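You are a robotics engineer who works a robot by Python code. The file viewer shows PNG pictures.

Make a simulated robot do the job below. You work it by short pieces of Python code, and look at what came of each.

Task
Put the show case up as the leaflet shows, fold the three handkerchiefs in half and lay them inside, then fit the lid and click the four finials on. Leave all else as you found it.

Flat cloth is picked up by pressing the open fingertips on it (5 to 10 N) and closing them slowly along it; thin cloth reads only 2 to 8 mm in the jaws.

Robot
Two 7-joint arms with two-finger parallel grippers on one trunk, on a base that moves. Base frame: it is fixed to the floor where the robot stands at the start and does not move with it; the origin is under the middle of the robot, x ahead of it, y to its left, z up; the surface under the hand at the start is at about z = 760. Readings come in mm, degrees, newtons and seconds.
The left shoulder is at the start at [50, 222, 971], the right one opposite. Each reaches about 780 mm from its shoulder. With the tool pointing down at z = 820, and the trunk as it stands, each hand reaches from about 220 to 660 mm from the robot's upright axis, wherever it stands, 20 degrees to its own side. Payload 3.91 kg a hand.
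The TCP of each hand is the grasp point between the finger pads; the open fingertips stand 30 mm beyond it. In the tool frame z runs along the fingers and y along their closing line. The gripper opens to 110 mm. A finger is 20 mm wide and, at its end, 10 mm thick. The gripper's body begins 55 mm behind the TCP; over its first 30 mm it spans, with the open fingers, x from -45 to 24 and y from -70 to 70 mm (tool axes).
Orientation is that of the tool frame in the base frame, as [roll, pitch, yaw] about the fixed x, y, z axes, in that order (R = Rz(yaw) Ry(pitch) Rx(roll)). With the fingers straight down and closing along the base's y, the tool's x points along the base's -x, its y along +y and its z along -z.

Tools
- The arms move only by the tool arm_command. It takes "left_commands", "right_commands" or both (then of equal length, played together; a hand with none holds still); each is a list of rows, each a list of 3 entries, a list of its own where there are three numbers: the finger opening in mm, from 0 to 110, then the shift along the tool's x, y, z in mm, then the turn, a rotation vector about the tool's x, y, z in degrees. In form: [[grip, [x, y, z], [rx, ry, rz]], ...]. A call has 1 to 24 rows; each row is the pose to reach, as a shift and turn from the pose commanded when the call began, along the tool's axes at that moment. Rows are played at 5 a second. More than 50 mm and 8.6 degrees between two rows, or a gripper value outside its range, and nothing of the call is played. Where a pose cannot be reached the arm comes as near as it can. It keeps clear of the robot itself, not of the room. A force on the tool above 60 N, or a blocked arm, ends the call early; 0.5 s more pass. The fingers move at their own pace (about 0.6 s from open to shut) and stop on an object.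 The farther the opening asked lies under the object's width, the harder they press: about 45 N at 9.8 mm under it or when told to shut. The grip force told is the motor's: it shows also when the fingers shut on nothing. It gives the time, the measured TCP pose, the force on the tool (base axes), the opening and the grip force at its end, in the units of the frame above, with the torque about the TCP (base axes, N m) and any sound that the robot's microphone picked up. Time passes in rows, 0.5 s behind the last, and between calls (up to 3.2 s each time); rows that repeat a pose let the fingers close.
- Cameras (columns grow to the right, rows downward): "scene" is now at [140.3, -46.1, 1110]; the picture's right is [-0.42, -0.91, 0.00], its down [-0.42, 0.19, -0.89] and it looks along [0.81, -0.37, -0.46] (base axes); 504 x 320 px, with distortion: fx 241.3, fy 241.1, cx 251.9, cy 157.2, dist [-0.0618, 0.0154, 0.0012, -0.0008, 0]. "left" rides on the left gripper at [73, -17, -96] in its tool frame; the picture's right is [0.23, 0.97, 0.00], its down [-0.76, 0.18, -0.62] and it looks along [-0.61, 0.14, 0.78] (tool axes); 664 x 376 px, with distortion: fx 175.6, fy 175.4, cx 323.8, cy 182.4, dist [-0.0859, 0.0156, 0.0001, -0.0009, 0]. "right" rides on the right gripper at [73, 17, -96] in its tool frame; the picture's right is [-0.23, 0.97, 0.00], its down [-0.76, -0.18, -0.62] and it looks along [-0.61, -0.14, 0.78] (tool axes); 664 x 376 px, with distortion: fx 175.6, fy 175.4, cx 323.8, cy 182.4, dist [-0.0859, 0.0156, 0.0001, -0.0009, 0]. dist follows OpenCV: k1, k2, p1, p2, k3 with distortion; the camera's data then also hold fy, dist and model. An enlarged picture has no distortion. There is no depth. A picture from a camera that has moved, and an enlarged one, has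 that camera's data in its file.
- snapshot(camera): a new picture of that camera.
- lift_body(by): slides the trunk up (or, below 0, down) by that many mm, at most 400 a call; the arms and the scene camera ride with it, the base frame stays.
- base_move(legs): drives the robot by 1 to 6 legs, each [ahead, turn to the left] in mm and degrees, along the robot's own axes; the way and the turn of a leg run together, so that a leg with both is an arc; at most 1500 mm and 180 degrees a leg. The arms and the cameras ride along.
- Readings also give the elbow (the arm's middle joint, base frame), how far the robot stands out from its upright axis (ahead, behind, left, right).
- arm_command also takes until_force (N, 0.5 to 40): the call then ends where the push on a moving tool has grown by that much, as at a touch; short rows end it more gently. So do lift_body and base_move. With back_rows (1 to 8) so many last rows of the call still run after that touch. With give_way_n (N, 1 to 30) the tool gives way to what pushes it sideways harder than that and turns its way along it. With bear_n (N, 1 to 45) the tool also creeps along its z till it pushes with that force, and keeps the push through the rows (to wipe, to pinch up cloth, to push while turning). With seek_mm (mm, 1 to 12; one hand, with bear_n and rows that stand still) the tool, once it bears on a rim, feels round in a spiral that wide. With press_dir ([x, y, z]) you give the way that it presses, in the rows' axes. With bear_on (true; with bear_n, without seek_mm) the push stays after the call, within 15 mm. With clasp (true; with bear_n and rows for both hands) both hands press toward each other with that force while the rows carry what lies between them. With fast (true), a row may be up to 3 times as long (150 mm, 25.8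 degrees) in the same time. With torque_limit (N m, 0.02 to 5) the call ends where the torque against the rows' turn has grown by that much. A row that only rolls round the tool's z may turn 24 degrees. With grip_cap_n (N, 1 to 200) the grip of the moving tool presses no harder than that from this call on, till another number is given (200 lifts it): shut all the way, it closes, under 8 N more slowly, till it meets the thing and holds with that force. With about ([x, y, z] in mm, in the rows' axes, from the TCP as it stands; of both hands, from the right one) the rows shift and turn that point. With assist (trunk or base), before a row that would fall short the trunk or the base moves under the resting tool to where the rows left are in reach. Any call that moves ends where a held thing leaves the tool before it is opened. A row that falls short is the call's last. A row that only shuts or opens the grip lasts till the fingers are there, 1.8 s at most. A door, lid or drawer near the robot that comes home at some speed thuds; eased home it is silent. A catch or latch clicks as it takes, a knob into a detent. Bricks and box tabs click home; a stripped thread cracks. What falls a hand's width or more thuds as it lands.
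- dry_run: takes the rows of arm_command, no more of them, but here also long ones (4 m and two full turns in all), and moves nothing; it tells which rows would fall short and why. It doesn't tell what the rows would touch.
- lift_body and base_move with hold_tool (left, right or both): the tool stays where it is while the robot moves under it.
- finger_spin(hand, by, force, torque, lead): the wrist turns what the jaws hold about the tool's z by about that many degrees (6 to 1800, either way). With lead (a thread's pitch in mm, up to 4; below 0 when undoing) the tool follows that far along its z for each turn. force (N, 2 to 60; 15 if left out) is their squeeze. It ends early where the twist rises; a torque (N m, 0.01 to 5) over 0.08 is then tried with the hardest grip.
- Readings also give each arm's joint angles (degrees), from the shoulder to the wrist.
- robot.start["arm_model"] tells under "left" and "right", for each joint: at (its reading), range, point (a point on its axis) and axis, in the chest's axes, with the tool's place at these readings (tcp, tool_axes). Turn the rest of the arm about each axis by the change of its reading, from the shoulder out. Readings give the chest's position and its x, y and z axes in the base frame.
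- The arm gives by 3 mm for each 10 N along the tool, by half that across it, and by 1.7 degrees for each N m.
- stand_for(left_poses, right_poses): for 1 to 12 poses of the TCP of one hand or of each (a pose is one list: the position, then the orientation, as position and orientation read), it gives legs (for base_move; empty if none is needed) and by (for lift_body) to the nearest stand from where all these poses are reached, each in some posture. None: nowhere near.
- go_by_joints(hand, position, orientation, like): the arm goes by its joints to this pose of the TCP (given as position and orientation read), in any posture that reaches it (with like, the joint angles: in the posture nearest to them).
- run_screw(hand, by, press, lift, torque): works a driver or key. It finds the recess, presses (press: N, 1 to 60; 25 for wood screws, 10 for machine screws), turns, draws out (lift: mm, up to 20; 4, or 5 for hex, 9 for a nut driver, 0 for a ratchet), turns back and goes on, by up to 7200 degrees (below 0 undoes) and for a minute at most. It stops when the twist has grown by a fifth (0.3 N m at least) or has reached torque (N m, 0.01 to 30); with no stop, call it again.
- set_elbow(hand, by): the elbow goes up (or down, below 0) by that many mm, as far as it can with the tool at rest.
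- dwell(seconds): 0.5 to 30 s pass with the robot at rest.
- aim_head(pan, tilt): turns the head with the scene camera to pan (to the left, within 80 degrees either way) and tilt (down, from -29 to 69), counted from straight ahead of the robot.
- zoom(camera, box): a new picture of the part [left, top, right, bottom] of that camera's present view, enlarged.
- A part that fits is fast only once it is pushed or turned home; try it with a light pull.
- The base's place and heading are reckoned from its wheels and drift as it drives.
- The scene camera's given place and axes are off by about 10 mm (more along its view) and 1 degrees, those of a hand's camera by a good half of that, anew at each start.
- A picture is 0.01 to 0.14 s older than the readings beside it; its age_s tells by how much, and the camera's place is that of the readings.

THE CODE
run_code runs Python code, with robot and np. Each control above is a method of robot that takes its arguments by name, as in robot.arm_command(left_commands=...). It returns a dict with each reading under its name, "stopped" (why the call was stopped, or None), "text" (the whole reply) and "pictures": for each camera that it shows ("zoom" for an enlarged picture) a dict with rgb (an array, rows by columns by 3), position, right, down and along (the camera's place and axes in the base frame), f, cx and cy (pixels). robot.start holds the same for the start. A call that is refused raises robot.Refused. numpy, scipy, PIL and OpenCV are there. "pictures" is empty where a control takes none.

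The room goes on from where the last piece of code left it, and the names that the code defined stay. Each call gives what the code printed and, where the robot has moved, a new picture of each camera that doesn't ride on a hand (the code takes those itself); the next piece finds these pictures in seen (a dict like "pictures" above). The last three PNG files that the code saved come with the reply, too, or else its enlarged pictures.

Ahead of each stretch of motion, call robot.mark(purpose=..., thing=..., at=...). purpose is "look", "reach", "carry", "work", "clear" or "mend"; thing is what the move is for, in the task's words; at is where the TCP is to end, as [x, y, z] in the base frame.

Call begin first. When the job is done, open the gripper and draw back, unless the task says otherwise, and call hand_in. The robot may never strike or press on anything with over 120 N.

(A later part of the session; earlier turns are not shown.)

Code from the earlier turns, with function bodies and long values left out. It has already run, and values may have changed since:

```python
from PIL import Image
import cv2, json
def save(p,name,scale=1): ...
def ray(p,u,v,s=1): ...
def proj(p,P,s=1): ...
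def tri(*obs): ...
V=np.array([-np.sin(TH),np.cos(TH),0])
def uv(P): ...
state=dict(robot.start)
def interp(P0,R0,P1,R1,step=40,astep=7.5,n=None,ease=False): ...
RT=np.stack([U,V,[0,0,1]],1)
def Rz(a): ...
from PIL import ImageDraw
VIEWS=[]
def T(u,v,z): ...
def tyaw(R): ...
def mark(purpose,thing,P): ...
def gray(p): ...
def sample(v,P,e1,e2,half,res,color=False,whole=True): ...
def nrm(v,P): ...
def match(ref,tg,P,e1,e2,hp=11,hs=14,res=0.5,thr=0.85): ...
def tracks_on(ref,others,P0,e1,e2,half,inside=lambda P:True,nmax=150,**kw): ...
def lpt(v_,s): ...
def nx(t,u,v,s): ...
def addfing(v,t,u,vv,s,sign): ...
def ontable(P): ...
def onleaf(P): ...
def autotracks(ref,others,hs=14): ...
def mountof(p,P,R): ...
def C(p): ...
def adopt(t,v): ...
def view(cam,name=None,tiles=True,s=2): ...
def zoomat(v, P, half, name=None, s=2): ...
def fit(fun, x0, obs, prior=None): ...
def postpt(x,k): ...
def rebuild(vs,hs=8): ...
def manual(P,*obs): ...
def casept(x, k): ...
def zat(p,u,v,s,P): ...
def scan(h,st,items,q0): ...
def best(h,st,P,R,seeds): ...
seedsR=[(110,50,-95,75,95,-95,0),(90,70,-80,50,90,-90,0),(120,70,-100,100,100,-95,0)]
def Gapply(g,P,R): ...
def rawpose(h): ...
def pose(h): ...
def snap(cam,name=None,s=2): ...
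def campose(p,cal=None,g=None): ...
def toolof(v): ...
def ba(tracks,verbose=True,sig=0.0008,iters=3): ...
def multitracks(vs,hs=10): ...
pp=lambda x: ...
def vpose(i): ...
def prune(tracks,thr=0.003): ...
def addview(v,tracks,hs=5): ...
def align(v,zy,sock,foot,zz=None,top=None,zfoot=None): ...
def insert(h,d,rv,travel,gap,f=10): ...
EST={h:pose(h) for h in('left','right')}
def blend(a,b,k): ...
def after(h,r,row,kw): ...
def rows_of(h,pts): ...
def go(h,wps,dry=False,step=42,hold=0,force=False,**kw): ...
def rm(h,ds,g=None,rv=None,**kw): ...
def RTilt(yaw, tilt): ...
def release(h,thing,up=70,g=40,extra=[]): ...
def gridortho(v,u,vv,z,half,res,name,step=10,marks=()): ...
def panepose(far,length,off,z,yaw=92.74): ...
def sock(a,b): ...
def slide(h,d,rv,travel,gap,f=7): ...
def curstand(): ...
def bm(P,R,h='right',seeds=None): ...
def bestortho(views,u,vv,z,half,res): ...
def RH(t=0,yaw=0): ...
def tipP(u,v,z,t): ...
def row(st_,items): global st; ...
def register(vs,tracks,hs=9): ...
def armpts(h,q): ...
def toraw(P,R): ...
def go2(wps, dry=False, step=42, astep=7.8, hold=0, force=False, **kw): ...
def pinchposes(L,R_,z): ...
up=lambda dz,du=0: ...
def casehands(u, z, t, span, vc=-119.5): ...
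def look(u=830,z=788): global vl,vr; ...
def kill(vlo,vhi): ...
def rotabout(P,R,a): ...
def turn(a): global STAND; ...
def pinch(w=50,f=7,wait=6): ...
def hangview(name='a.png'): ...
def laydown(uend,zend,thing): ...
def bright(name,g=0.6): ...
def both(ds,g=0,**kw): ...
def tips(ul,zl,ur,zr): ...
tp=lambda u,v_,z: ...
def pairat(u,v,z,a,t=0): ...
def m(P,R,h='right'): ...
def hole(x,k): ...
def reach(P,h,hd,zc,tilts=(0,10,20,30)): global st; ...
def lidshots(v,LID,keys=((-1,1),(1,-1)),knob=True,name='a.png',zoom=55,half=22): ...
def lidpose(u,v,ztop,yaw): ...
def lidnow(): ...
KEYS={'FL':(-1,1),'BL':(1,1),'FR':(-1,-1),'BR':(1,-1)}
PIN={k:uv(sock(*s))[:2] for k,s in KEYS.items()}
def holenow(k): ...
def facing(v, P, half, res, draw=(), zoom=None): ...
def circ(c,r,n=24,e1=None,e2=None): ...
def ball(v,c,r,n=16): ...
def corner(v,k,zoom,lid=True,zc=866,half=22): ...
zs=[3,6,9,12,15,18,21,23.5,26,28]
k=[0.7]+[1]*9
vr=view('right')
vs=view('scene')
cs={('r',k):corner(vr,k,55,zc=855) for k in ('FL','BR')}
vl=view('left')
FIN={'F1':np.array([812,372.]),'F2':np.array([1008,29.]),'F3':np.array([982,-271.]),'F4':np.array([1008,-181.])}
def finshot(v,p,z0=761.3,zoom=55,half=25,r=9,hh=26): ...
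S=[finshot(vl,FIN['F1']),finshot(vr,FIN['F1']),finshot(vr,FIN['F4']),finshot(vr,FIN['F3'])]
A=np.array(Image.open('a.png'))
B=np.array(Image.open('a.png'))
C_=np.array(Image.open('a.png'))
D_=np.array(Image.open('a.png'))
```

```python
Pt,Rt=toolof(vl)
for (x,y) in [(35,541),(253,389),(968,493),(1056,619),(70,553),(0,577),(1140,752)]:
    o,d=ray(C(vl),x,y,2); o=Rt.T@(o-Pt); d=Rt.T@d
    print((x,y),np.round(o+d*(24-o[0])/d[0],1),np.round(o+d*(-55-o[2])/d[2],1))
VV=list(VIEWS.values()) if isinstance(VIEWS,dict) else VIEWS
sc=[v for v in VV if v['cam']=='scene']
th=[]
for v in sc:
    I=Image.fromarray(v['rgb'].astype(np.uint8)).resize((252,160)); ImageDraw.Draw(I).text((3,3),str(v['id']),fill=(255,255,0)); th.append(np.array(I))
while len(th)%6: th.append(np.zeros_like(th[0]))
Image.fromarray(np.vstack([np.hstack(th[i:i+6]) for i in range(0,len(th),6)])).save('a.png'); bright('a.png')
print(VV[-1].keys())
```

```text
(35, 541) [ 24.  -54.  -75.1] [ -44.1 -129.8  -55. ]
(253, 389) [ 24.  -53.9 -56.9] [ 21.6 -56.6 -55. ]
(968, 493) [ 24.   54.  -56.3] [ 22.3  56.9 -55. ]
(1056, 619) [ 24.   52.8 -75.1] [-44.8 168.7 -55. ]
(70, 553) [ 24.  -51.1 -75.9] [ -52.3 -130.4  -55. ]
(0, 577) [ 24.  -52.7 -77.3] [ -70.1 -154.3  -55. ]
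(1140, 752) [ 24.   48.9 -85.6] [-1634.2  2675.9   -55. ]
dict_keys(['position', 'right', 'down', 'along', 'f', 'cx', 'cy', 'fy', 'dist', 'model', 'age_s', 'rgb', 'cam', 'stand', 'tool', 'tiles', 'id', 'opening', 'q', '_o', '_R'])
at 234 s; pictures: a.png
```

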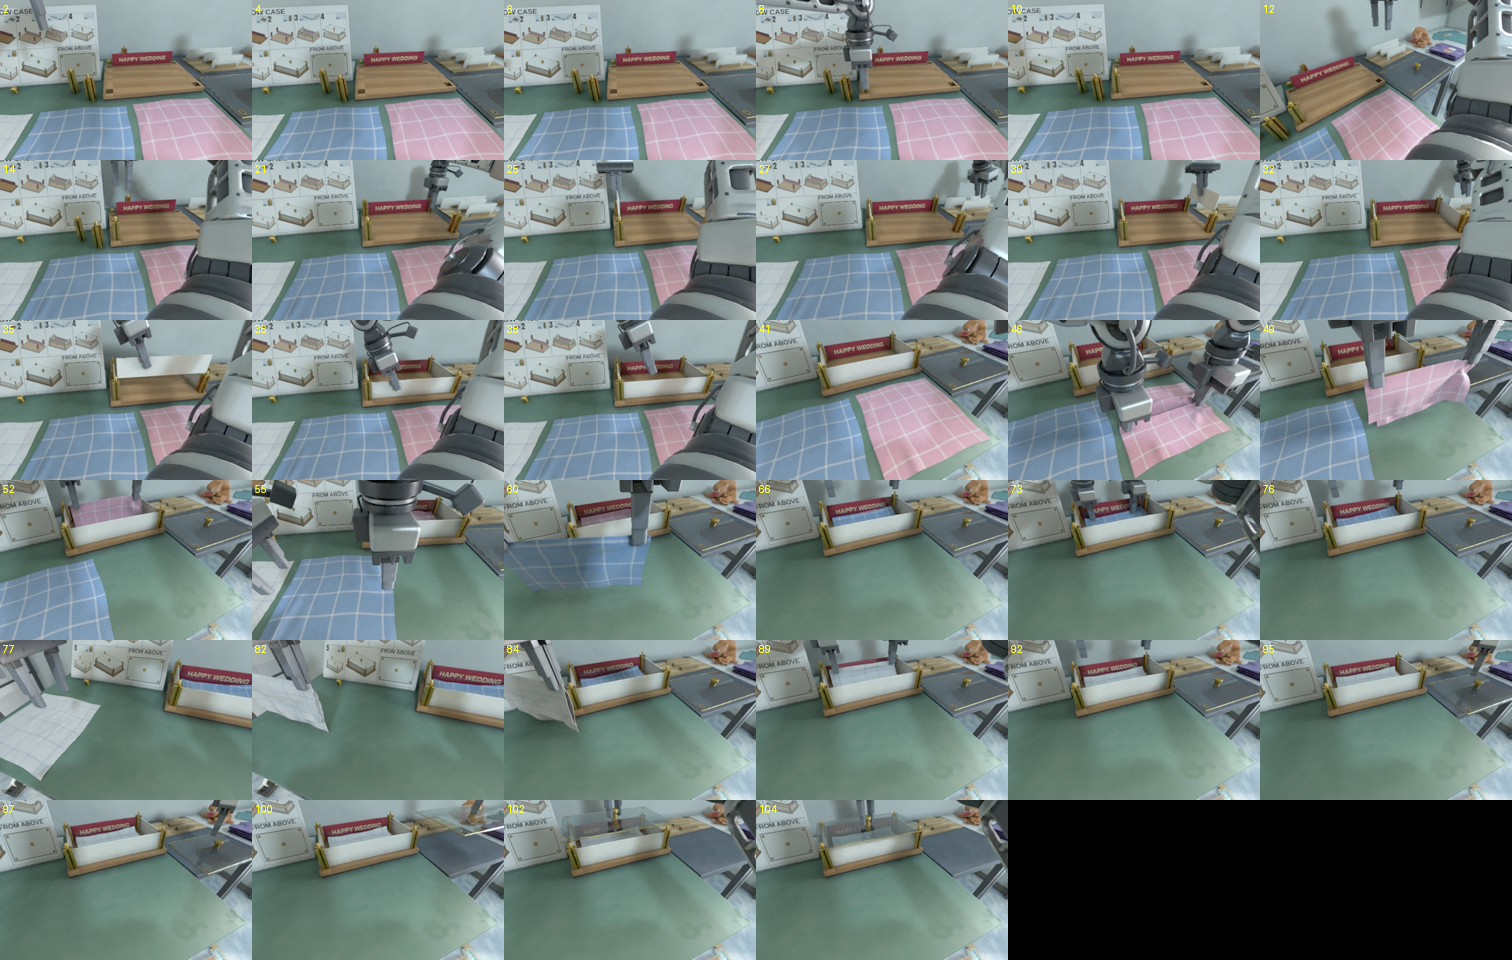

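```python
print([(v['id'],v['cam'][0],np.round(uv(toolof(v)[0])).astype(int).tolist(),round(tyaw(toolof(v)[1]))) for v in VV if v['cam']!='scene' and (5<=v['id']<=9 or 19<=v['id']<=22 or 35<=v['id']<=37 or 44<=v['id']<=48 or 54<=v['id']<=58)])
def toolplane(v,P,R,e1,name,half=150,res=0.4,zc=-100):
    c=P+R[:,2]*zc; a=R@np.array(e1,float)
    I=Image.fromarray(sample(v,c,a,R[:,2],half,res,True,False)); d=ImageDraw.Draw(I); n=I.width//2
    for k in range(-300,300,20):
        y=n+(k-zc)/res; d.line([0,y,10,y],fill=(255,255,0)); d.text((12,y-5),str(k),fill=(255,255,0))
        x=n+k/res; d.line([x,0,x,10],fill=(255,255,0)); d.text((x-8,12),str(k),fill=(255,255,0))
    I.save(name); bright(name)
save(VIEWS[8],'a.png',2); save(VIEWS[46],'b.png',2); save(VIEWS[21],'c.png',2)
for n_ in 'abc': bright(n_+'.png')
```

```text
[(5, 'l', [790, 460, 828], 67), (7, 'l', [744, 30, 876], 89), (9, 'l', [620, 271, 936], 89), (19, 'r', [996, -50, 898], 14), (20, 'r', [918, -275, 917], 89), (22, 'r', [872, -521, 874], 93), (37, 'r', [743, -53, 903], 89), (44, 'l', [571, -52, 792], 88), (45, 'r', [564, -260, 791], 88), (47, 'l', [571, -52, 917], 88), (48, 'r', [564, -261, 916], 88), (54, 'r', [859, -224, 924], 89), (56, 'l', [586, 215, 850], 87), (57, 'r', [576, 3, 849], 87), (58, 'l', [586, 215, 791], 88)]
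at 234 s; pictures: a.png, b.png, c.png
```

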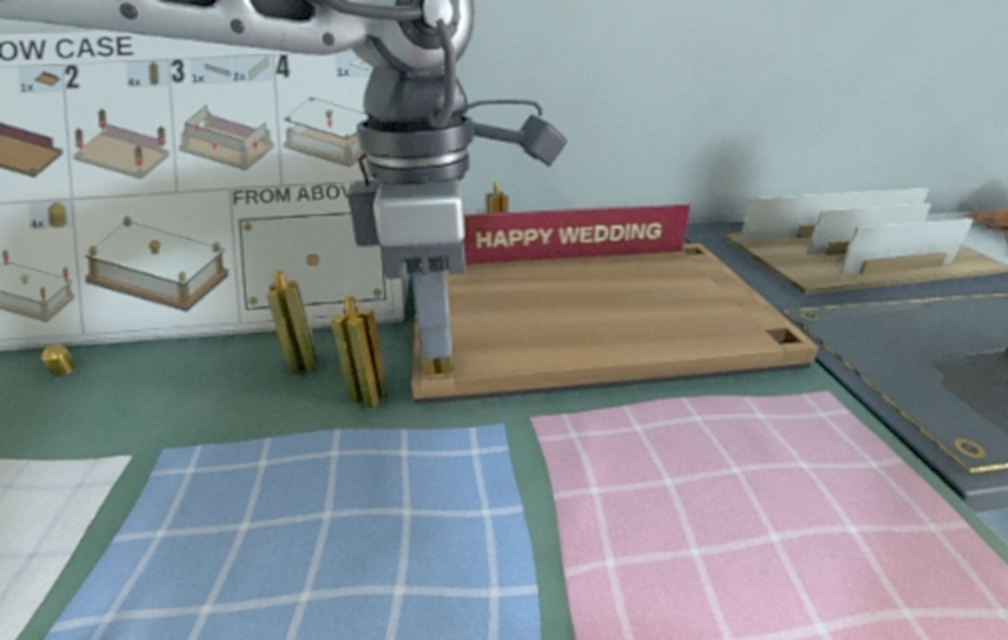

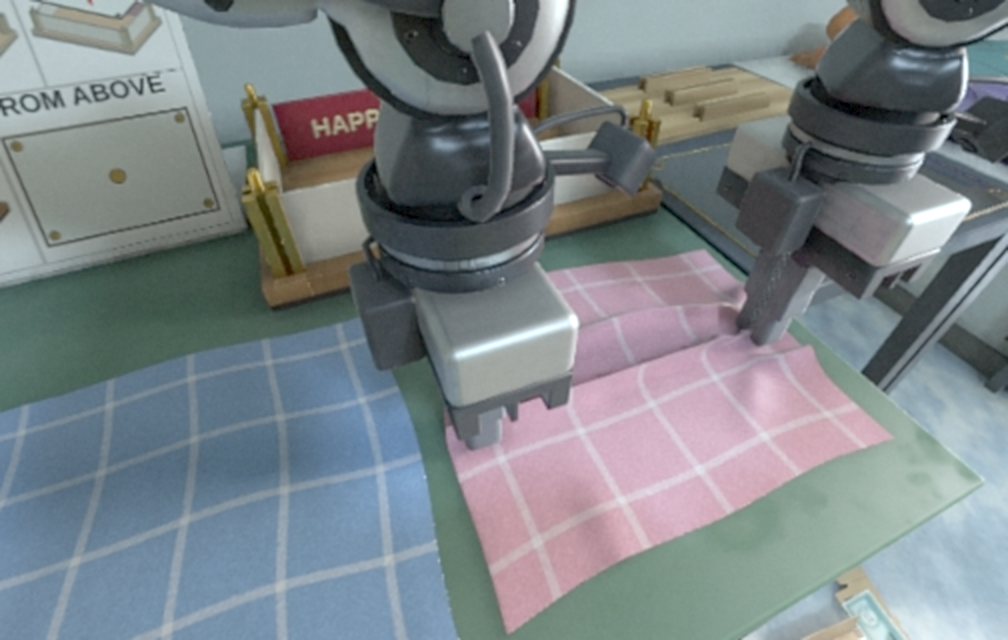

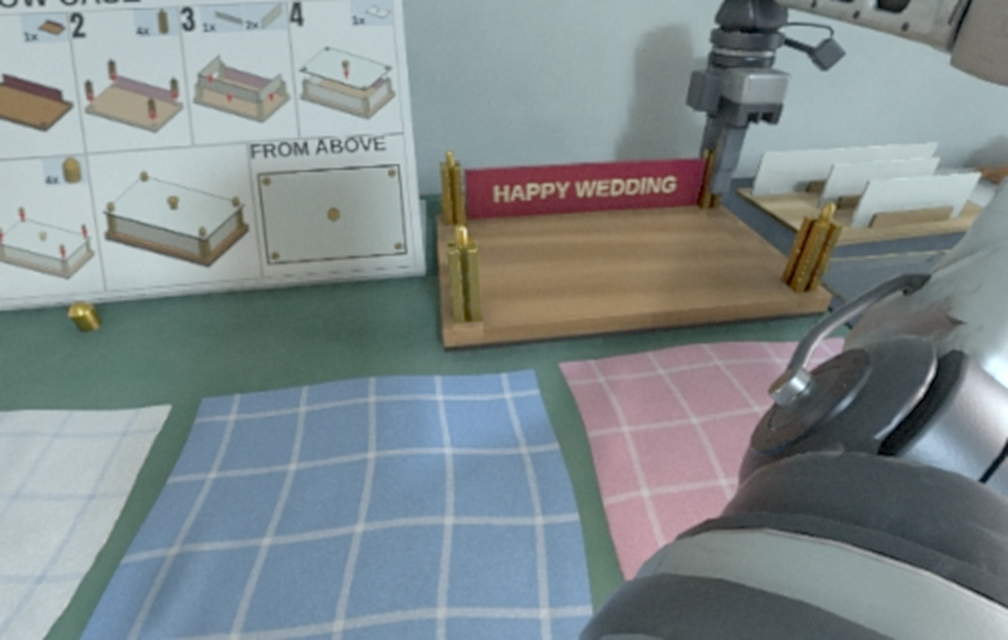

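```python
def boxpts(x0,x1,y0,y1,z0,z1,s=6):
    ax=[np.linspace(a,b,max(2,int(abs(b-a)/s)+1)) for a,b in((x0,x1),(y0,y1),(z0,z1))]
    Gd=np.stack(np.meshgrid(*ax,indexing='ij'),-1); m=np.zeros(Gd.shape[:3],bool); m[[0,-1]]=1; m[:,[0,-1]]=1; m[:,:,[0,-1]]=1
    return Gd[m]
def handpts(h,g):
    sy=1 if h=='right' else -1; L=[]
    for s in(1,-1): L+=[boxpts(-10,10,s*g/2,s*(g/2+10),10,30),boxpts(-11,11,s*g/2,s*(g/2+17),-55,10)]
    nf=sum(len(a) for a in L)
    L+=[boxpts(-25,25,-58,58,-102,-55),boxpts(-46,-24,-20,20,-105,-58),boxpts(62,102,sy*-3,sy*37,-128,-85),boxpts(35,80,0,sy*25,-150,-110)]
    a=np.linspace(0,2*np.pi,30,endpoint=False)
    for z in np.arange(-100,-150,-8): L.append(np.c_[38*np.cos(a),38*np.sin(a),z+0*a])
    for e in np.radians(np.arange(-60,90,15)): L.append(np.c_[56*np.cos(e)*np.cos(a),56*np.cos(e)*np.sin(a),-190-45*np.sin(e)+0*a])
    return np.vstack(L),nf
def sdbox(X,lo,hi):
    d=np.maximum(np.array(lo)-X,X-np.array(hi)); return np.linalg.norm(np.maximum(d,0),axis=1)+np.minimum(d.max(1),0)
def sdcyl(X,c,r,z0,z1):
    d=np.c_[np.linalg.norm(X[:,:2]-c,axis=1)-r,np.maximum(z0-X[:,2],X[:,2]-z1)]; return np.linalg.norm(np.maximum(d,0),axis=1)+np.minimum(d.max(1),0)
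FIN={'F1':np.array([818.5,372.]),'F2':np.array([1006.5,26.5]),'F3':np.array([981,-269.5]),'F4':np.array([1005.5,-180.5])}
def clear(h,P,R,g,capped=(),standing=(),skip=None):
    pts,nf=handpts(h,g); X=(pts@R.T+P)@RT   # table frame
    Y=(X-[831.3,-121.6,0])@Rz(-1.1)
    D={'lid':sdbox(Y,(-106,-166,761),(106,166,854.5)),'base':sdbox(Y,(-112,-172,761),(112,172,785.2)),'knob':sdcyl(X,[831.2,-121.8],15,854,886),'wall':1069+0.022*X[:,1]-X[:,0]}
    for k in PIN:
        if k!=skip: D[k]=sdcyl(X,PIN[k],*((9.5,854,882) if k in capped else (4,854,864.5)))
    for k in standing: D[k]=sdcyl(X,FIN[k],9.5,761,789)
    Z=np.c_[(X[:,0]-850)*0.866-(X[:,2]-762)*0.5,X[:,1],(X[:,0]-850)*0.5+(X[:,2]-762)*0.866]
    D['leaf']=np.minimum(sdbox(Z,(-2,61,0),(8,500,420)),sdbox(X,(850,60,761),(1047,500,766))); D['strut']=sdbox(X,(900,150,761),(1047,420,1000))+np.maximum(-Z[:,0],0)*3
    if skip: D['lid']=D['lid'][nf:]
    k=min(D,key=lambda k:D[k].min()); return round(float(D[k].min()),1),k
def finpose(p,zb,yaw,tilt,hc=13.,dt=6.):
    # the pads' axis meets the finial's axis hc above its foot, dt short of the fingertips
    R=RTilt(yaw,tilt); return T(p[0],p[1],zb+hc)-R[:,2]*(30-dt),R
for f in ('F2','F3','F4'):
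    print(f)
    for tilt in (0,8,14,20,26,32):
        print(tilt,[ '%d:%s%s'%(y,*[(round(c[0]),c[1][:2]) for c in [clear('right',*finpose(FIN[f],761.3,y,tilt),32,standing=[k for k in FIN if k!=f])]][0]) for y in range(-90,121,15)])
```

```text
F2
0 ['-90:-5le', '-75:-4le', '-60:-5le', '-45:-5le', '-30:-5le', '-15:-5le', '0:-5le', '15:-5le', '30:-5le', '45:-4le', '60:-5le', '75:-5le', '90:-5le', '105:-4le', '120:-5le']
8 ['-90:-5le', '-75:-5le', '-60:-5le', '-45:-5le', '-30:-5le', '-15:-5le', '0:-5le', '15:-3le', '30:-2le', '45:0li', '60:-2li', '75:1li', '90:4wa', '105:-4wa', '120:-8wa']
14 ['-90:-12st', '-75:-17st', '-60:-13st', '-45:-5li', '-30:-5le', '-15:-5le', '0:-3le', '15:-1le', '30:1li', '45:-6li', '60:-5li', '75:-1li', '90:4wa', '105:-8wa', '120:-19wa']
20 ['-90:-24st', '-75:-29st', '-60:-23st', '-45:-10li', '-30:-8li', '-15:-5le', '0:-13li', '15:-13li', '30:-13li', '45:-13li', '60:-13li', '75:-3li', '90:4wa', '105:-13wa', '120:-30wa']
26 ['-90:-35st', '-75:-39st', '-60:-32st', '-45:-15li', '-30:-14li', '-15:-8li', '0:-20li', '15:-27li', '30:-27li', '45:-27li', '60:-27li', '75:-5li', '90:3wa', '105:-19wa', '120:-41wa']
32 ['-90:-44st', '-75:-47st', '-60:-40st', '-45:-17st', '-30:-20li', '-15:-15li', '0:-21li', '15:-42li', '30:-42li', '45:-42li', '60:-37li', '75:-9li', '90:3wa', '105:-24wa', '120:-51wa']
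F3
0 ['-90:-1li', '-75:-1li', '-60:-1li', '-45:-1li', '-30:6li', '-15:15li', '0:19BR', '15:6li', '30:-1li', '45:-1li', '60:-1li', '75:-2BR', '90:-1li', '105:-1li', '120:-1li']
8 ['-90:-5li', '-75:-5li', '-60:-5li', '-45:-5li', '-30:-4li', '-15:4li', '0:9li', '15:-4li', '30:-5li', '45:-5li', '60:-5li', '75:-5li', '90:-3li', '105:-1li', '120:1li']
14 ['-90:-10li', '-75:-10li', '-60:-10li', '-45:-10li', '-30:-8li', '-15:-3li', '0:0li', '15:-10li', '30:-10li', '45:-10li', '60:-10li', '75:-5li', '90:-2li', '105:0li', '120:0wa']
20 ['-90:-12li', '-75:-14li', '-60:-14li', '-45:-14li', '-30:-14li', '-15:-13li', '0:-13li', '15:-14li', '30:-14li', '45:-14li', '60:-10li', '75:-6li', '90:-2li', '105:2li', '120:-11wa']
26 ['-90:-13li', '-75:-20li', '-60:-27li', '-45:-27li', '-30:-27li', '-15:-27li', '0:-27li', '15:-21li', '30:-20li', '45:-20li', '60:-12li', '75:-6li', '90:-1li', '105:0wa', '120:-22wa']
32 ['-90:-13li', '-75:-26li', '-60:-32li', '-45:-42li', '-30:-42li', '-15:-42li', '0:-42li', '15:-26li', '30:-26li', '45:-20li', '60:-12li', '75:-5li', '90:1li', '105:-5wa', '120:-32wa']
F4
0 ['-90:1wa', '-75:-3wa', '-60:-3wa', '-45:1wa', '-30:4wa', '-15:4wa', '0:4wa', '15:4wa', '30:4wa', '45:0wa', '60:-3wa', '75:-3wa', '90:1wa', '105:-3wa', '120:-3wa']
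8 ['-90:1wa', '-75:0wa', '-60:1li', '-45:3li', '-30:9li', '-15:14li', '0:14li', '15:14li', '30:8li', '45:2li', '60:1li', '75:0wa', '90:1wa', '105:-8wa', '120:-12wa']
14 ['-90:1wa', '-75:1li', '-60:-3li', '-45:-3li', '-30:1li', '-15:1li', '0:1li', '15:1li', '30:1li', '45:-3li', '60:-3li', '75:2wa', '90:0wa', '105:-12wa', '120:-23wa']
20 ['-90:2wa', '-75:-2li', '-60:-8li', '-45:-13li', '-30:-13li', '-15:-13li', '0:-13li', '15:-13li', '30:-13li', '45:-13li', '60:-12li', '75:0li', '90:0wa', '105:-17wa', '120:-34wa']
26 ['-90:2wa', '-75:-4li', '-60:-11li', '-45:-27li', '-30:-27li', '-15:-27li', '0:-27li', '15:-27li', '30:-27li', '45:-27li', '60:-18li', '75:-2li', '90:0wa', '105:-22wa', '120:-44wa']
32 ['-90:2wa', '-75:-7li', '-60:-16li', '-45:-37li', '-30:-42li', '-15:-42li', '0:-42li', '15:-42li', '30:-42li', '45:-36li', '60:-22li', '75:-5li', '90:0wa', '105:-28wa', '120:-54wa']
at 234 s; pictures: none, as the robot has not moved
```

```python
for v in sc:
    if v['id'] in (2,8,12,14,21,25,32,35,38,41,46,77,104):
        o,R=campose(v); print(v['id'],v['stand'],np.round(uv(o)),round(np.degrees(np.arctan2(uv(o)[1]-36,uv(o)[0]-310)),1), np.round(np.degrees(np.arctan2((RT.T@R[:,2])[1],(RT.T@R[:,2])[0])),1))
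tasks={'F2':finpose(FIN['F2'],761.3,89,18),'F2up':finpose(FIN['F2']-[0,40],872,89,18),'F3':finpose(FIN['F3'],761.3,0,0),'F3up':finpose(FIN['F3'],875,0,0),'F4':finpose(FIN['F4'],761.3,0,7),'F4up':finpose(FIN['F4'],875,0,7),
 'BL':finpose(PIN['BL'],875,60,18),'BR':finpose(PIN['BR'],875,0,0),'FR':finpose(PIN['FR'],875,0,7)}
qR=[tuple(state['right_joint angles'])]+list(seedsR)
for zc in (873,930,990):
  for hd in (20,25,30,35):
    st=(310.2,36.3,hd,zc); out={}
    for k,(P,R) in tasks.items():
        b=bm(P,R,'right',qR); out[k]=None if b is None else (b[0],b[1][3],b[1][5])
    print(zc,hd,out)
```

```text
2 1 [ 434.   18. 1022.] -8.3 -7.6
8 1 [ 433.   18. 1021.] -8.4 -7.6
12 2 [ 411.  -17. 1095.] -27.8 -42.0
14 3 [ 424.   47. 1016.] 5.7 -8.6
21 3 [ 424.   48. 1016.] 5.8 -8.5
25 3 [ 424.   47. 1016.] 5.7 -8.5
32 3 [ 424.   47. 1016.] 5.7 -8.5
35 3 [ 424.   47. 1016.] 5.7 -8.5
38 3 [ 424.   47. 1016.] 5.7 -8.5
41 4 [ 422.   -5. 1005.] -20.1 -23.3
46 4 [ 422.   -5. 1005.] -20.1 -23.3
77 7 [ 422.   78. 1006.] 20.8 17.5
104 8 [ 423.   -4. 1007.] -19.3 -22.7
873 20 {'F2': None, 'F2up': None, 'F3': (18, 34, -97), 'F3up': None, 'F4': (25, 44, -90), 'F4up': None, 'BL': (28, 62, -87), 'BR': (8, 49, -107), 'FR': (19, 108, -96)}
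873 25 {'F2': (26, 31, -89), 'F2up': None, 'F3': (17, 44, -98), 'F3up': None, 'F4': (25, 52, -90), 'F4up': (13, 28, -102), 'BL': (28, 69, -87), 'BR': (5, 55, -110), 'FR': (18, 110, -97)}
873 30 {'F2': (28, 44, -87), 'F2up': (12, 18, -103), 'F3': (15, 50, -100), 'F3up': (4, 23, -111), 'F4': (23, 59, -92), 'F4up': (12, 39, -103), 'BL': (26, 75, -89), 'BR': (1, 60, -114), 'FR': (15, 111, -100)}
873 35 {'F2': (29, 53, -86), 'F2up': (15, 35, -100), 'F3': (12, 55, -103), 'F3up': (3, 33, -112), 'F4': (20, 64, -95), 'F4up': (11, 47, -104), 'BL': (23, 80, -92), 'BR': None, 'FR': (11, 112, -102)}
930 20 {'F2': (13, 15, -87), 'F2up': None, 'F3': (24, 41, -91), 'F3up': (10, 16, -105), 'F4': (30, 49, -85), 'F4up': (19, 33, -96), 'BL': (33, 70, -82), 'BR': (13, 60, -102), 'FR': (26, 115, -88)}
930 25 {'F2': (32, 37, -83), 'F2up': (19, 23, -96), 'F3': (23, 49, -92), 'F3up': (12, 33, -103), 'F4': (30, 57, -85), 'F4up': (19, 44, -96), 'BL': (32, 77, -83), 'BR': (9, 65, -106), 'FR': (23, 118, -92)}
930 30 {'F2': (33, 48, -82), 'F2up': (21, 39, -94), 'F3': (22, 55, -93), 'F3up': (10, 42, -105), 'F4': (28, 63, -87), 'F4up': (18, 52, -97), 'BL': (31, 82, -84), 'BR': (4, 69, -111), 'FR': (19, 119, -94)}
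930 35 {'F2': (34, 57, -81), 'F2up': (22, 48, -93), 'F3': (18, 60, -97), 'F3up': (7, 47, -108), 'F4': (26, 68, -89), 'F4up': (15, 57, -100), 'BL': (28, 87, -87), 'BR': None, 'FR': (14, 120, -98)}
990 20 {'F2': (17, 19, -81), 'F2up': (14, 16, -93), 'F3': (30, 43, -85), 'F3up': (18, 35, -97), 'F4': (36, 50, -79), 'F4up': (26, 44, -89), 'BL': (38, 76, -77), 'BR': (18, 66, -97), 'FR': (16, 121, -99)}
990 25 {'F2': (37, 39, -78), 'F2up': (27, 37, -88), 'F3': (30, 51, -85), 'F3up': (18, 44, -97), 'F4': (36, 58, -79), 'F4up': (25, 53, -90), 'BL': (37, 82, -78), 'BR': (15, 71, -100), 'FR': (20, 124, -85)}
990 30 {'F2': (38, 49, -77), 'F2up': (28, 48, -87), 'F3': (29, 57, -86), 'F3up': (16, 51, -99), 'F4': (35, 64, -80), 'F4up': (23, 59, -92), 'BL': (36, 88, -79), 'BR': (10, 75, -105), 'FR': (19, 125, -89)}
990 35 {'F2': (40, 58, -75), 'F2up': (28, 55, -87), 'F3': (27, 61, -88), 'F3up': (13, 56, -102), 'F4': (34, 69, -81), 'F4up': (20, 64, -95), 'BL': (33, 93, -82), 'BR': (4, 78, -111), 'FR': (16, 126, -95)}
at 234 s; pictures: none, as the robot has not moved
```

```python
def hp(im): 
    im=im.astype(np.float32); return cv2.GaussianBlur(im,(0,0),1.5)-cv2.GaussianBlur(im,(0,0),14)
for a,b,vv_ in [(90,91,-110),(13,18,20),(13,19,20),(74,75,-110),(90,87,-20)]:
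    out=[]
    for uu in range(1060,1125,5):
        A=sample(VIEWS[a],T(uu,vv_,815),-V,np.array([0,0,-1.]),35,0.5,False,False); B=sample(VIEWS[b],T(uu,vv_,815),-V,np.array([0,0,-1.]),35,0.5,False,False)
        m_=(A>0)&(B>0); m_=cv2.erode(m_.astype(np.uint8),np.ones((31,31)))>0
        out.append(round(float(np.corrcoef(hp(A)[m_],hp(B)[m_])[0,1]),2) if m_.sum()>500 else None)
    print(a,b,out)
ims=[sample(VIEWS[i],T(1075,-40,830),-V,np.array([0,0,-1.]),130,0.6,True,False) for i in (12,13,18,90,91,104)]
Image.fromarray(np.vstack([np.hstack(ims[:3]),np.hstack(ims[3:])])).save('a.png')
```

```text
90 91 [0.69, 0.48, None, None, None, None, None, None, None, None, None, None, None]
13 18 [0.03, -0.16, -0.13, -0.01, 0.04, 0.01, -0.01, 0.01, 0.04, 0.1, 0.17, 0.21, 0.25]
13 19 [0.08, 0.08, 0.14, 0.17, 0.14, 0.07, 0.01, -0.06, -0.07, -0.05, -0.03, 0.01, 0.02]
74 75 [0.58, None, None, None, None, None, None, None, None, None, None, None, None]
90 87 [0.12, 0.12, 0.14, 0.15, 0.16, 0.18, 0.16, 0.13, 0.11, 0.08, 0.07, 0.05, 0.04]
at 234 s; pictures: a.png
```

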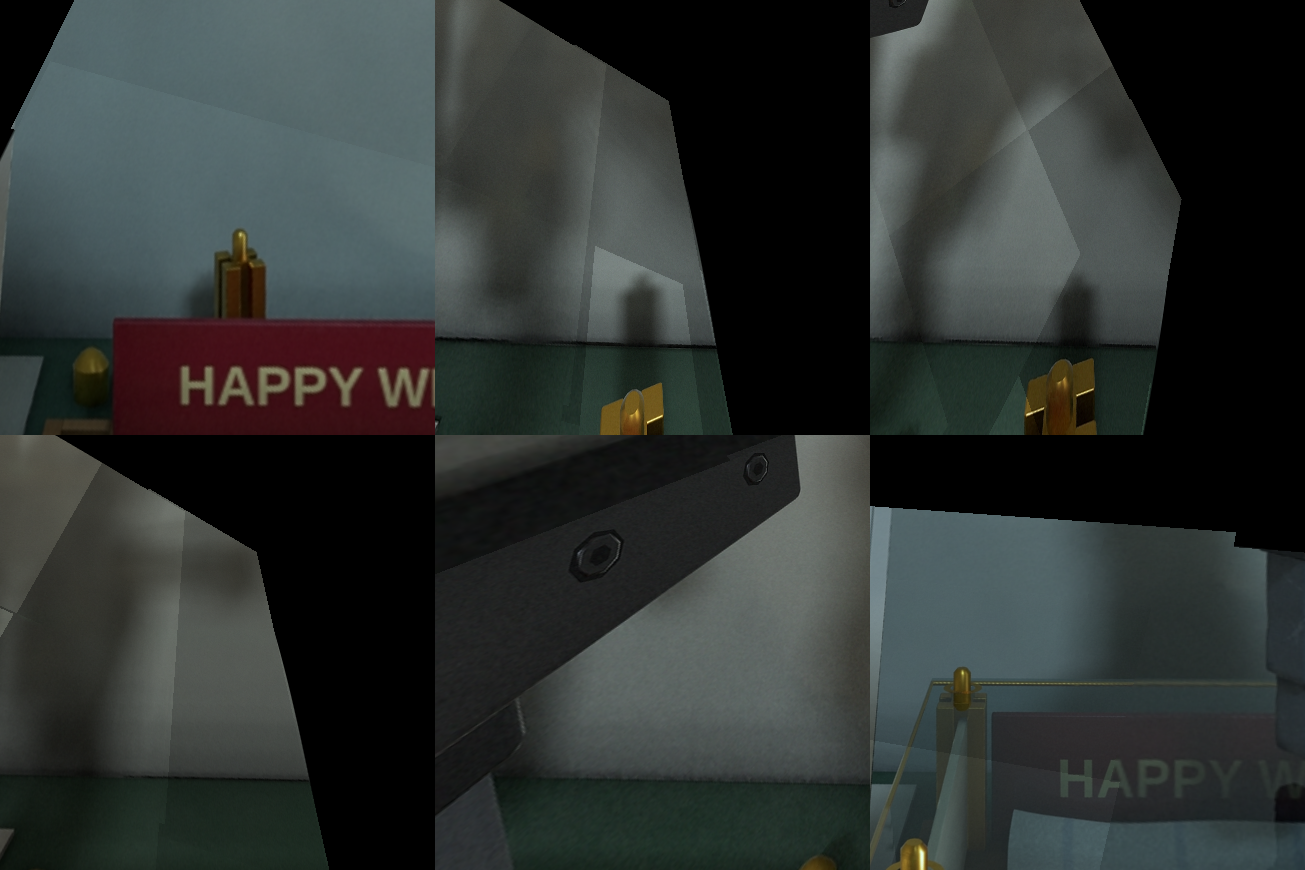

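```python
def finmodel(v,c,ax=np.array([0,0,1.]),r=9.3,hc=16.5,ht=27):
    e1=np.cross(ax,V); e1/=np.linalg.norm(e1); e2=np.cross(ax,e1)
    return [(circ(c,r,24,e1,e2),(255,0,0)),(circ(c+ax*hc,r,24,e1,e2)+[c+ax*ht],(0,255,255))]
def finshot(v,p,z0=761.3,zoom=55,half=25):
    c=T(p[0],p[1],z0); return facing(v,c+[0,0,13],half,0.114,finmodel(v,c),zoom)
X,e=tri((C(vl),*proj(C(vl),S[0][1](272,185)[0]+S[0][1](272,185)[1]*200)[0]),(C(vr),*proj(C(vr),S[1][1](718,192)[0]+S[1][1](718-439,192)[1]*200)[0]))
print(uv(X),e)
FIN['F1']=uv(X)[:2]
S2=[finshot(vl,FIN['F1']),finshot(vr,FIN['F1']),finshot(VIEWS[90],FIN['F2'],zoom=None),finshot(VIEWS[13],FIN['F2'],zoom=None),finshot(VIEWS[20],FIN['F3'],zoom=None),finshot(VIEWS[91],FIN['F4'],zoom=None)]
Image.fromarray(np.vstack([np.hstack([s[0] for s in S2[:3]]),np.hstack([s[0] for s in S2[3:]])])).save('a.png')
```

```text
[818.8 373.3 776.8] [0.2, 0.2]
at 234 s; pictures: a.png
```

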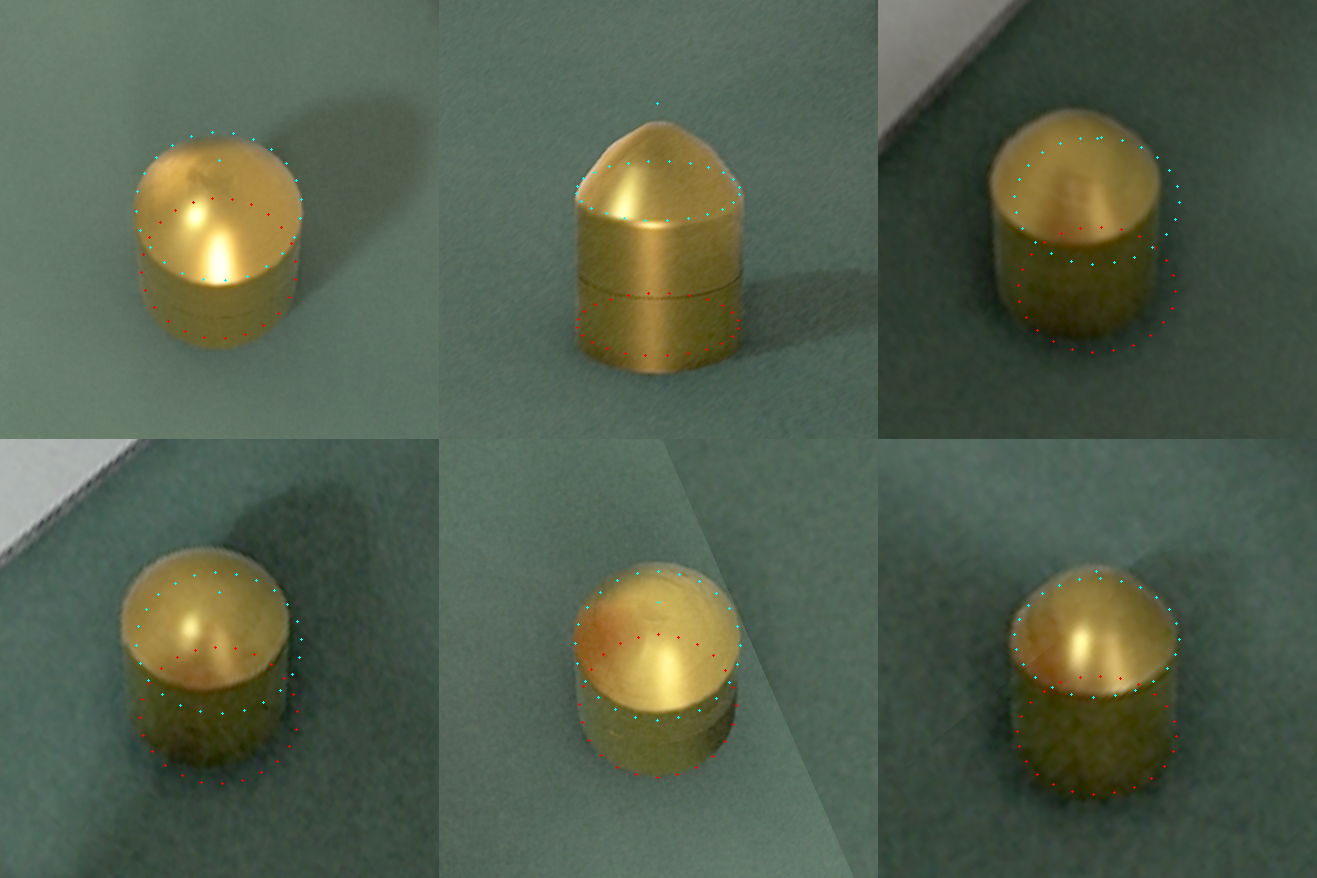

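```python
FIN.update(F2=np.array([1007,29.5]),F3=np.array([981.2,-269.3]),F4=np.array([1005.7,-180.2]))
ZT=760.5; ZL=854.3
def sim(h,start,wps,q0,g=32,verbose=True,**kw):
    cur=start; q=np.array(q0,float); out=[]
    for w in wps:
        cl=[];mg=[]
        for P,R in interp(*cur,w[0],w[1],15,4):
            cl.append(clear(h,P,R,g,**kw)); b=best(h,st,uv(P),RT.T@R,[q])
            if b is None: mg.append(-99)
            else: q=b[1]; mg.append(round(b[0]))
        out.append((min(cl),min(mg))); cur=(w[0],w[1])
        if verbose: print('  ',np.round(uv(w[0])),min(cl),min(mg),np.round(q).astype(int).tolist())
    return q,cur
fp=finpose
for hd in (25,28):
    st=(310.2,36.3,hd,873.); print('heading',hd)
    q=state['right_joint angles']; cur=fp(FIN['F3']-[8,0],880,0,9)
    print(' F3->FR'); q,cur=sim('right',cur,[fp(FIN['F3'],800,0,0),fp(FIN['F3'],ZT,0,0),fp(FIN['F3'],800,0,0),fp(FIN['F3']-[8,0],878,0,9),fp((860,-280),884,0,6),fp(PIN['FR'],872,0,0),fp(PIN['FR'],ZL,0,0)],q,skip='FR')
    print(' F4->BR'); q,cur=sim('right',cur,[fp(PIN['FR'],895,0,0),fp(FIN['F4']-[18,0],880,0,13),fp(FIN['F4'],800,0,7),fp(FIN['F4'],ZT,0,7),fp(FIN['F4'],800,0,7),fp(FIN['F4']-[18,0],874,0,13),fp(PIN['BR'],872,0,7),fp(PIN['BR'],ZL,0,7)],q,skip='BR')
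    print(' F2->BL'); q,cur=sim('right',cur,[fp(PIN['BR'],895,0,7),fp(FIN['F2']+[-30,-60],880,70,24),fp(FIN['F2']+[-1,-25],830,89,20),fp(FIN['F2']+[0,-8],790,89,18),fp(FIN['F2'],ZT,89,18),fp(FIN['F2']+[-1,-25],830,89,20),fp(FIN['F2']+[-25,-35],876,75,22),fp(PIN['BL'],872,65,18),fp(PIN['BL'],ZL,65,18)],q,skip='BL')
```

```text
heading 25
 F3->FR
   [ 981. -269.  837.] (25.9, 'wall') 13 [122, 53, -122, 37, 106, -101, 6]
   [ 981. -269.  798.] (18.0, 'BR') 15 [118, 57, -119, 44, 104, -97, 9]
   [ 981. -269.  837.] (23.4, 'lid') 14 [122, 53, -122, 37, 106, -101, 6]
   [ 969. -269.  915.] (32.8, 'wall') 13 [135, 55, -122, 45, 101, -102, 10]
   [ 857. -280.  921.] (24.7, 'BR') 0 [159, 74, -129, 80, 99, -115, 27]
   [ 738. -270.  909.] (63.9, 'BR') -99 [167, 74, -137, 83, 101, -115, 28]
   [ 738. -270.  891.] (76.1, 'base') -99 [167, 74, -137, 83, 101, -115, 28]
 F4->BR
   [ 738. -270.  932.] (16.1, 'FR') -99 [167, 74, -137, 83, 101, -115, 28]
   [ 982. -180.  916.] (37.3, 'FR') -99 [132, 50, -120, 53, 103, -97, 23]
   [1003. -180.  837.] (23.2, 'wall') 18 [119, 49, -115, 47, 103, -94, 20]
   [1003. -180.  797.] (14.8, 'lid') 22 [114, 53, -112, 52, 100, -90, 22]
   [1003. -180.  837.] (23.2, 'wall') 21 [119, 49, -115, 47, 103, -94, 20]
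   [ 982. -180.  910.] (27.8, 'wall') 18 [131, 51, -117, 54, 101, -97, 24]
   [ 916. -273.  909.] (57.7, 'wall') 8 [146, 66, -126, 66, 100, -107, 20]
   [ 916. -273.  891.] (74.9, 'base') 9 [143, 68, -124, 69, 98, -106, 21]
 F2->BL
   [ 916. -273.  932.] (15.8, 'BR') 7 [148, 62, -129, 62, 102, -108, 18]
   [974. -40. 915.] (33.8, 'BR') 8 [123, 44, -107, 52, 119, -90, -36]
   [1006.   -4.  866.] (4.8, 'wall') 13 [110, 23, -108, 15, 124, -99, -70]
   [1007.   14.  826.] (4.2, 'wall') 18 [107, 26, -106, 24, 121, -93, -65]
   [1007.   22.  796.] (4.2, 'wall') 24 [104, 28, -103, 30, 118, -89, -62]
   [1006.   -4.  866.] (4.4, 'wall') 13 [110, 23, -106, 15, 121, -99, -70]
   [980. -14. 911.] (11.4, 'wall') 20 [121, 37, -110, 44, 123, -91, -43]
   [921.  20. 908.] (16.5, 'leaf') 25 [127, 42, -110, 68, 118, -88, -15]
   [921.  20. 890.] (13.1, 'leaf') 27 [124, 44, -108, 71, 115, -86, -14]
heading 28
 F3->FR
   [ 981. -269.  837.] (25.9, 'wall') 12 [126, 59, -123, 42, 103, -102, 8]
   [ 981. -269.  798.] (18.0, 'BR') 15 [121, 63, -120, 48, 101, -98, 10]
   [ 981. -269.  837.] (23.4, 'lid') 13 [126, 59, -123, 42, 103, -102, 8]
   [ 969. -269.  915.] (32.8, 'wall') 11 [140, 60, -125, 49, 99, -103, 11]
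   [ 857. -280.  921.] (24.7, 'BR') -99 [168, 75, -138, 78, 97, -115, 25]
   [ 738. -270.  909.] (63.9, 'BR') -99 [168, 75, -138, 78, 97, -115, 25]
   [ 738. -270.  891.] (76.1, 'base') -99 [168, 75, -138, 78, 97, -115, 25]
 F4->BR
   [ 738. -270.  932.] (16.1, 'FR') -99 [168, 75, -138, 78, 97, -115, 25]
   [ 982. -180.  916.] (37.3, 'FR') -99 [135, 55, -119, 57, 100, -99, 24]
   [1003. -180.  837.] (23.2, 'wall') 17 [122, 55, -117, 52, 101, -95, 21]
   [1003. -180.  797.] (14.8, 'lid') 21 [118, 58, -115, 56, 99, -91, 24]
   [1003. -180.  837.] (23.2, 'wall') 20 [122, 55, -117, 52, 101, -95, 21]
   [ 982. -180.  910.] (27.8, 'wall') 17 [134, 56, -119, 58, 99, -98, 25]
   [ 916. -273.  909.] (57.7, 'wall') 5 [151, 71, -127, 68, 96, -110, 20]
   [ 916. -273.  891.] (74.9, 'base') 6 [148, 73, -125, 71, 94, -109, 22]
 F2->BL
   [ 916. -273.  932.] (15.8, 'BR') 4 [153, 67, -130, 64, 98, -111, 19]
   [974. -40. 915.] (33.8, 'BR') 6 [126, 50, -110, 57, 119, -89, -34]
   [1006.   -4.  866.] (4.8, 'wall') 20 [114, 34, -111, 30, 125, -95, -64]
   [1007.   14.  826.] (4.2, 'wall') 21 [110, 34, -109, 35, 122, -90, -61]
   [1007.   22.  796.] (4.2, 'wall') 25 [107, 36, -107, 39, 119, -87, -59]
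   [1006.   -4.  866.] (4.4, 'wall') 19 [113, 34, -108, 30, 122, -96, -63]
   [980. -14. 911.] (11.4, 'wall') 21 [123, 43, -110, 49, 120, -91, -40]
   [921.  20. 908.] (16.5, 'leaf') 25 [128, 47, -110, 72, 116, -89, -13]
   [921.  20. 890.] (13.1, 'leaf') 27 [125, 49, -108, 74, 113, -88, -12]
at 234 s; pictures: none, as the robot has not moved
```

```python
st=curstand(); print(st)
for tilt in (14,20,26):
    print('tilt',tilt)
    q,cur=sim('left',EST['left'],[fp(FIN['F1'],800,30,tilt),fp(FIN['F1'],ZT,30,tilt),fp(FIN['F1']-[5,5],810,30,tilt),fp((720,130),885,-15,tilt),fp((700,-150),885,-45,tilt),fp(PIN['FR'],872,-55,tilt),fp(PIN['FR'],ZL,-55,tilt)],state['left_joint angles'],skip='FR')
st=(310.2,36.3,26,873.)
q,cur=sim('right',fp(FIN['F3']-[8,0],880,0,9),[fp(FIN['F3'],ZT,0,0),fp(FIN['F3']-[8,0],878,0,9),fp((860,-230),900,10,8),fp((770,-60),895,20,3),fp(PIN['FL'],872,25,0),fp(PIN['FL'],ZL,25,0)],state['right_joint angles'],skip='FL')
```

```text
(np.float64(310.3377429948152), np.float64(36.2127218973394), np.float64(-10.722686745119468), np.float64(873.6))
tilt 14
   [814. 370. 836.] (29.2, 'leaf') 13 [135, 70, -118, 98, -87, 97, -116]
   [814. 370. 797.] (9.4, 'leaf') 18 [127, 74, -114, 101, -91, 94, -114]
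   [809. 365. 846.] (16.7, 'leaf') 16 [136, 70, -117, 99, -86, 99, -115]
   [714. 132. 921.] (45.7, 'leaf') 16 [141, 45, -104, 110, -61, 92, -122]
   [ 696. -146.  921.] (30.8, 'FL') 20 [129, -3, -95, 70, -59, 86, -141]
   [ 735. -265.  908.] (89.5, 'knob') -99 [121, -23, -90, 36, -68, 92, -159]
   [ 735. -265.  891.] (73.9, 'base') -99 [121, -23, -90, 36, -68, 92, -159]
tilt 20
   [812. 369. 836.] (29.5, 'leaf') 13 [134, 73, -116, 104, -93, 96, -112]
   [812. 369. 796.] (9.8, 'leaf') 19 [126, 76, -112, 107, -97, 93, -111]
   [807. 364. 846.] (17.1, 'leaf') 17 [136, 72, -115, 104, -92, 98, -112]
   [712. 132. 921.] (46.0, 'leaf') 18 [141, 47, -102, 115, -66, 90, -118]
   [ 694. -144.  921.] (31.4, 'FL') 24 [129, 1, -94, 78, -65, 80, -136]
   [ 734. -263.  908.] (90.3, 'knob') -99 [121, -20, -90, 43, -70, 85, -156]
   [ 734. -263.  890.] (73.0, 'base') -99 [121, -20, -90, 43, -70, 85, -156]
tilt 26
   [810. 368. 835.] (30.0, 'leaf') 12 [133, 75, -114, 110, -99, 96, -109]
   [810. 368. 795.] (10.3, 'leaf') 20 [124, 78, -110, 113, -103, 92, -107]
   [805. 363. 845.] (17.5, 'leaf') 18 [134, 74, -113, 110, -98, 97, -109]
   [710. 133. 920.] (46.5, 'leaf') 18 [140, 50, -100, 120, -71, 88, -115]
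   [ 693. -143.  920.] (31.7, 'FL') 25 [128, 4, -91, 85, -72, 77, -130]
   [ 732. -261.  907.] (90.0, 'base') 1 [119, -22, -89, 42, -75, 79, -157]
   [ 732. -261.  889.] (72.3, 'base') 2 [116, -20, -88, 46, -78, 78, -155]
   [ 981. -269.  798.] (18.0, 'BR') 13 [119, 59, -120, 45, 103, -97, 9]
   [ 969. -269.  915.] (21.8, 'lid') 13 [137, 57, -125, 47, 102, -102, 10]
   [ 857. -231.  937.] (26.9, 'BR') 1 [157, 71, -126, 83, 103, -114, 25]
   [769. -60. 932.] (18.8, 'knob') 2 [152, 55, -120, 101, 124, -104, 47]
   [744.  30. 909.] (57.5, 'knob') 12 [142, 42, -115, 100, 128, -97, 53]
   [744.  30. 891.] (76.1, 'base') 19 [141, 43, -116, 103, 127, -95, 53]
at 234 s; pictures: none, as the robot has not moved
```

```python
for hd in (8,11,14,17):
  for tilt in (4,7):
    st=(310.2,36.3,hd,873.); print('heading',hd,'tilt',tilt)
    q,cur=sim('right',fp(FIN['F3']-[12,0],878,-3,16),[fp(FIN['F3'],800,-3,tilt+2),fp(FIN['F3'],ZT,-3,tilt),fp(FIN['F3'],800,-3,tilt+2),fp(FIN['F3']-[12,0],878,-3,16),fp((860,-290),878,-8,12),fp(PIN['FR'],869,-15,tilt),fp(PIN['FR'],ZL,-15,tilt)],state['right_joint angles'],skip='FR')
```

```text
heading 8 tilt 4
   [ 979. -269.  837.] (35.3, 'BR') -99 [110, 22, -111, 12, 107, -97, 0]
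   [ 980. -269.  797.] (14.0, 'BR') -99 [110, 22, -111, 12, 107, -97, 0]
   [ 979. -269.  837.] (17.1, 'lid') -99 [110, 22, -111, 12, 107, -97, 0]
   [ 963. -269.  914.] (39.1, 'BR') -99 [120, 32, -111, 33, 105, -93, 10]
   [ 855. -289.  914.] (20.4, 'BR') 18 [137, 53, -120, 73, 107, -97, 31]
   [ 737. -269.  906.] (58.1, 'BR') 8 [151, 64, -124, 99, 114, -107, 54]
   [ 737. -269.  891.] (75.4, 'base') 10 [150, 66, -124, 101, 113, -105, 54]
heading 8 tilt 7
   [ 977. -269.  837.] (31.2, 'BR') 17 [109, 25, -111, 19, 107, -93, 3]
   [ 978. -269.  797.] (10.8, 'lid') 18 [105, 27, -108, 21, 105, -91, 4]
   [ 977. -269.  837.] (12.9, 'lid') 17 [109, 25, -108, 19, 104, -94, 3]
   [ 963. -269.  914.] (38.4, 'BR') 21 [120, 32, -111, 33, 105, -93, 10]
   [ 855. -289.  914.] (20.4, 'BR') 18 [137, 53, -120, 73, 107, -97, 31]
   [ 736. -269.  906.] (58.1, 'BR') 9 [152, 66, -123, 102, 112, -106, 55]
   [ 736. -269.  891.] (74.9, 'base') 10 [149, 68, -121, 104, 110, -105, 56]
heading 11 tilt 4
   [ 979. -269.  837.] (35.3, 'BR') 14 [109, 27, -112, 16, 107, -97, 1]
   [ 980. -269.  797.] (14.0, 'BR') 16 [106, 29, -112, 19, 108, -94, 3]
   [ 979. -269.  837.] (17.1, 'lid') 14 [109, 27, -112, 16, 107, -97, 1]
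   [ 963. -269.  914.] (39.1, 'BR') 19 [123, 38, -112, 40, 104, -93, 13]
   [ 855. -289.  914.] (20.4, 'BR') 16 [140, 57, -121, 76, 105, -99, 33]
   [ 737. -269.  906.] (58.1, 'BR') 5 [154, 69, -124, 101, 112, -110, 55]
   [ 737. -269.  891.] (75.4, 'base') 6 [153, 71, -124, 103, 111, -109, 56]
heading 11 tilt 7
   [ 977. -269.  837.] (31.2, 'BR') 22 [112, 35, -112, 31, 106, -92, 9]
   [ 978. -269.  797.] (10.8, 'lid') 24 [108, 36, -110, 33, 104, -90, 10]
   [ 977. -269.  837.] (12.9, 'lid') 23 [112, 35, -112, 31, 106, -92, 9]
   [ 963. -269.  914.] (38.4, 'BR') 22 [123, 38, -112, 40, 103, -93, 13]
   [ 855. -289.  914.] (20.4, 'BR') 16 [140, 57, -121, 76, 105, -99, 33]
   [ 736. -269.  906.] (58.1, 'BR') 6 [155, 70, -123, 104, 110, -109, 56]
   [ 736. -269.  891.] (74.9, 'base') 6 [152, 72, -121, 106, 108, -109, 57]
heading 14 tilt 4
   [ 979. -269.  837.] (35.3, 'BR') 20 [114, 37, -116, 30, 108, -95, 7]
   [ 980. -269.  797.] (14.0, 'BR') 20 [109, 38, -113, 32, 106, -93, 8]
   [ 979. -269.  837.] (17.1, 'lid') 19 [113, 37, -113, 30, 106, -96, 7]
   [ 963. -269.  914.] (39.1, 'BR') 21 [127, 44, -116, 46, 104, -93, 15]
   [ 855. -289.  914.] (20.4, 'BR') 14 [143, 62, -121, 79, 102, -101, 34]
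   [ 737. -269.  906.] (58.1, 'BR') 1 [157, 74, -123, 103, 110, -114, 57]
   [ 737. -269.  891.] (75.4, 'base') 2 [156, 76, -124, 105, 109, -113, 58]
heading 14 tilt 7
   [ 977. -269.  837.] (31.2, 'BR') 22 [115, 42, -113, 39, 105, -92, 12]
   [ 978. -269.  797.] (10.8, 'lid') 24 [110, 43, -111, 40, 103, -90, 13]
   [ 977. -269.  837.] (12.9, 'lid') 23 [115, 42, -113, 39, 105, -92, 12]
   [ 963. -269.  914.] (38.4, 'BR') 22 [127, 44, -116, 46, 104, -93, 15]
   [ 855. -289.  914.] (20.4, 'BR') 14 [143, 62, -121, 79, 102, -101, 34]
   [ 736. -269.  906.] (58.1, 'BR') 1 [158, 75, -123, 106, 108, -114, 58]
   [ 736. -269.  891.] (74.9, 'base') 2 [154, 77, -121, 108, 107, -113, 59]
heading 17 tilt 4
   [ 979. -269.  837.] (35.3, 'BR') 20 [117, 44, -117, 38, 107, -95, 10]
   [ 980. -269.  797.] (14.0, 'BR') 21 [112, 45, -114, 39, 105, -93, 11]
   [ 979. -269.  837.] (17.1, 'lid') 20 [116, 44, -114, 38, 104, -95, 11]
   [ 963. -269.  914.] (39.1, 'BR') 20 [129, 49, -117, 51, 102, -94, 17]
   [ 855. -289.  914.] (20.4, 'BR') 11 [146, 67, -122, 81, 100, -104, 35]
   [ 737. -269.  906.] (58.1, 'BR') -99 [167, 76, -134, 103, 109, -115, 55]
   [ 737. -269.  891.] (75.4, 'base') -99 [167, 76, -134, 103, 109, -115, 55]
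heading 17 tilt 7
   [ 977. -269.  837.] (31.2, 'BR') 21 [118, 48, -115, 45, 103, -92, 14]
   [ 978. -269.  797.] (10.8, 'lid') 24 [113, 49, -112, 46, 102, -90, 15]
   [ 977. -269.  837.] (12.9, 'lid') 23 [118, 48, -114, 45, 103, -92, 14]
   [ 963. -269.  914.] (38.4, 'BR') 21 [129, 49, -117, 51, 102, -94, 17]
   [ 855. -289.  914.] (20.4, 'BR') 11 [146, 67, -121, 81, 100, -104, 35]
   [ 736. -269.  906.] (58.1, 'BR') -99 [167, 77, -132, 105, 107, -115, 56]
   [ 736. -269.  891.] (74.9, 'base') -99 [167, 77, -132, 105, 107, -115, 56]
at 234 s; pictures: none, as the robot has not moved
```

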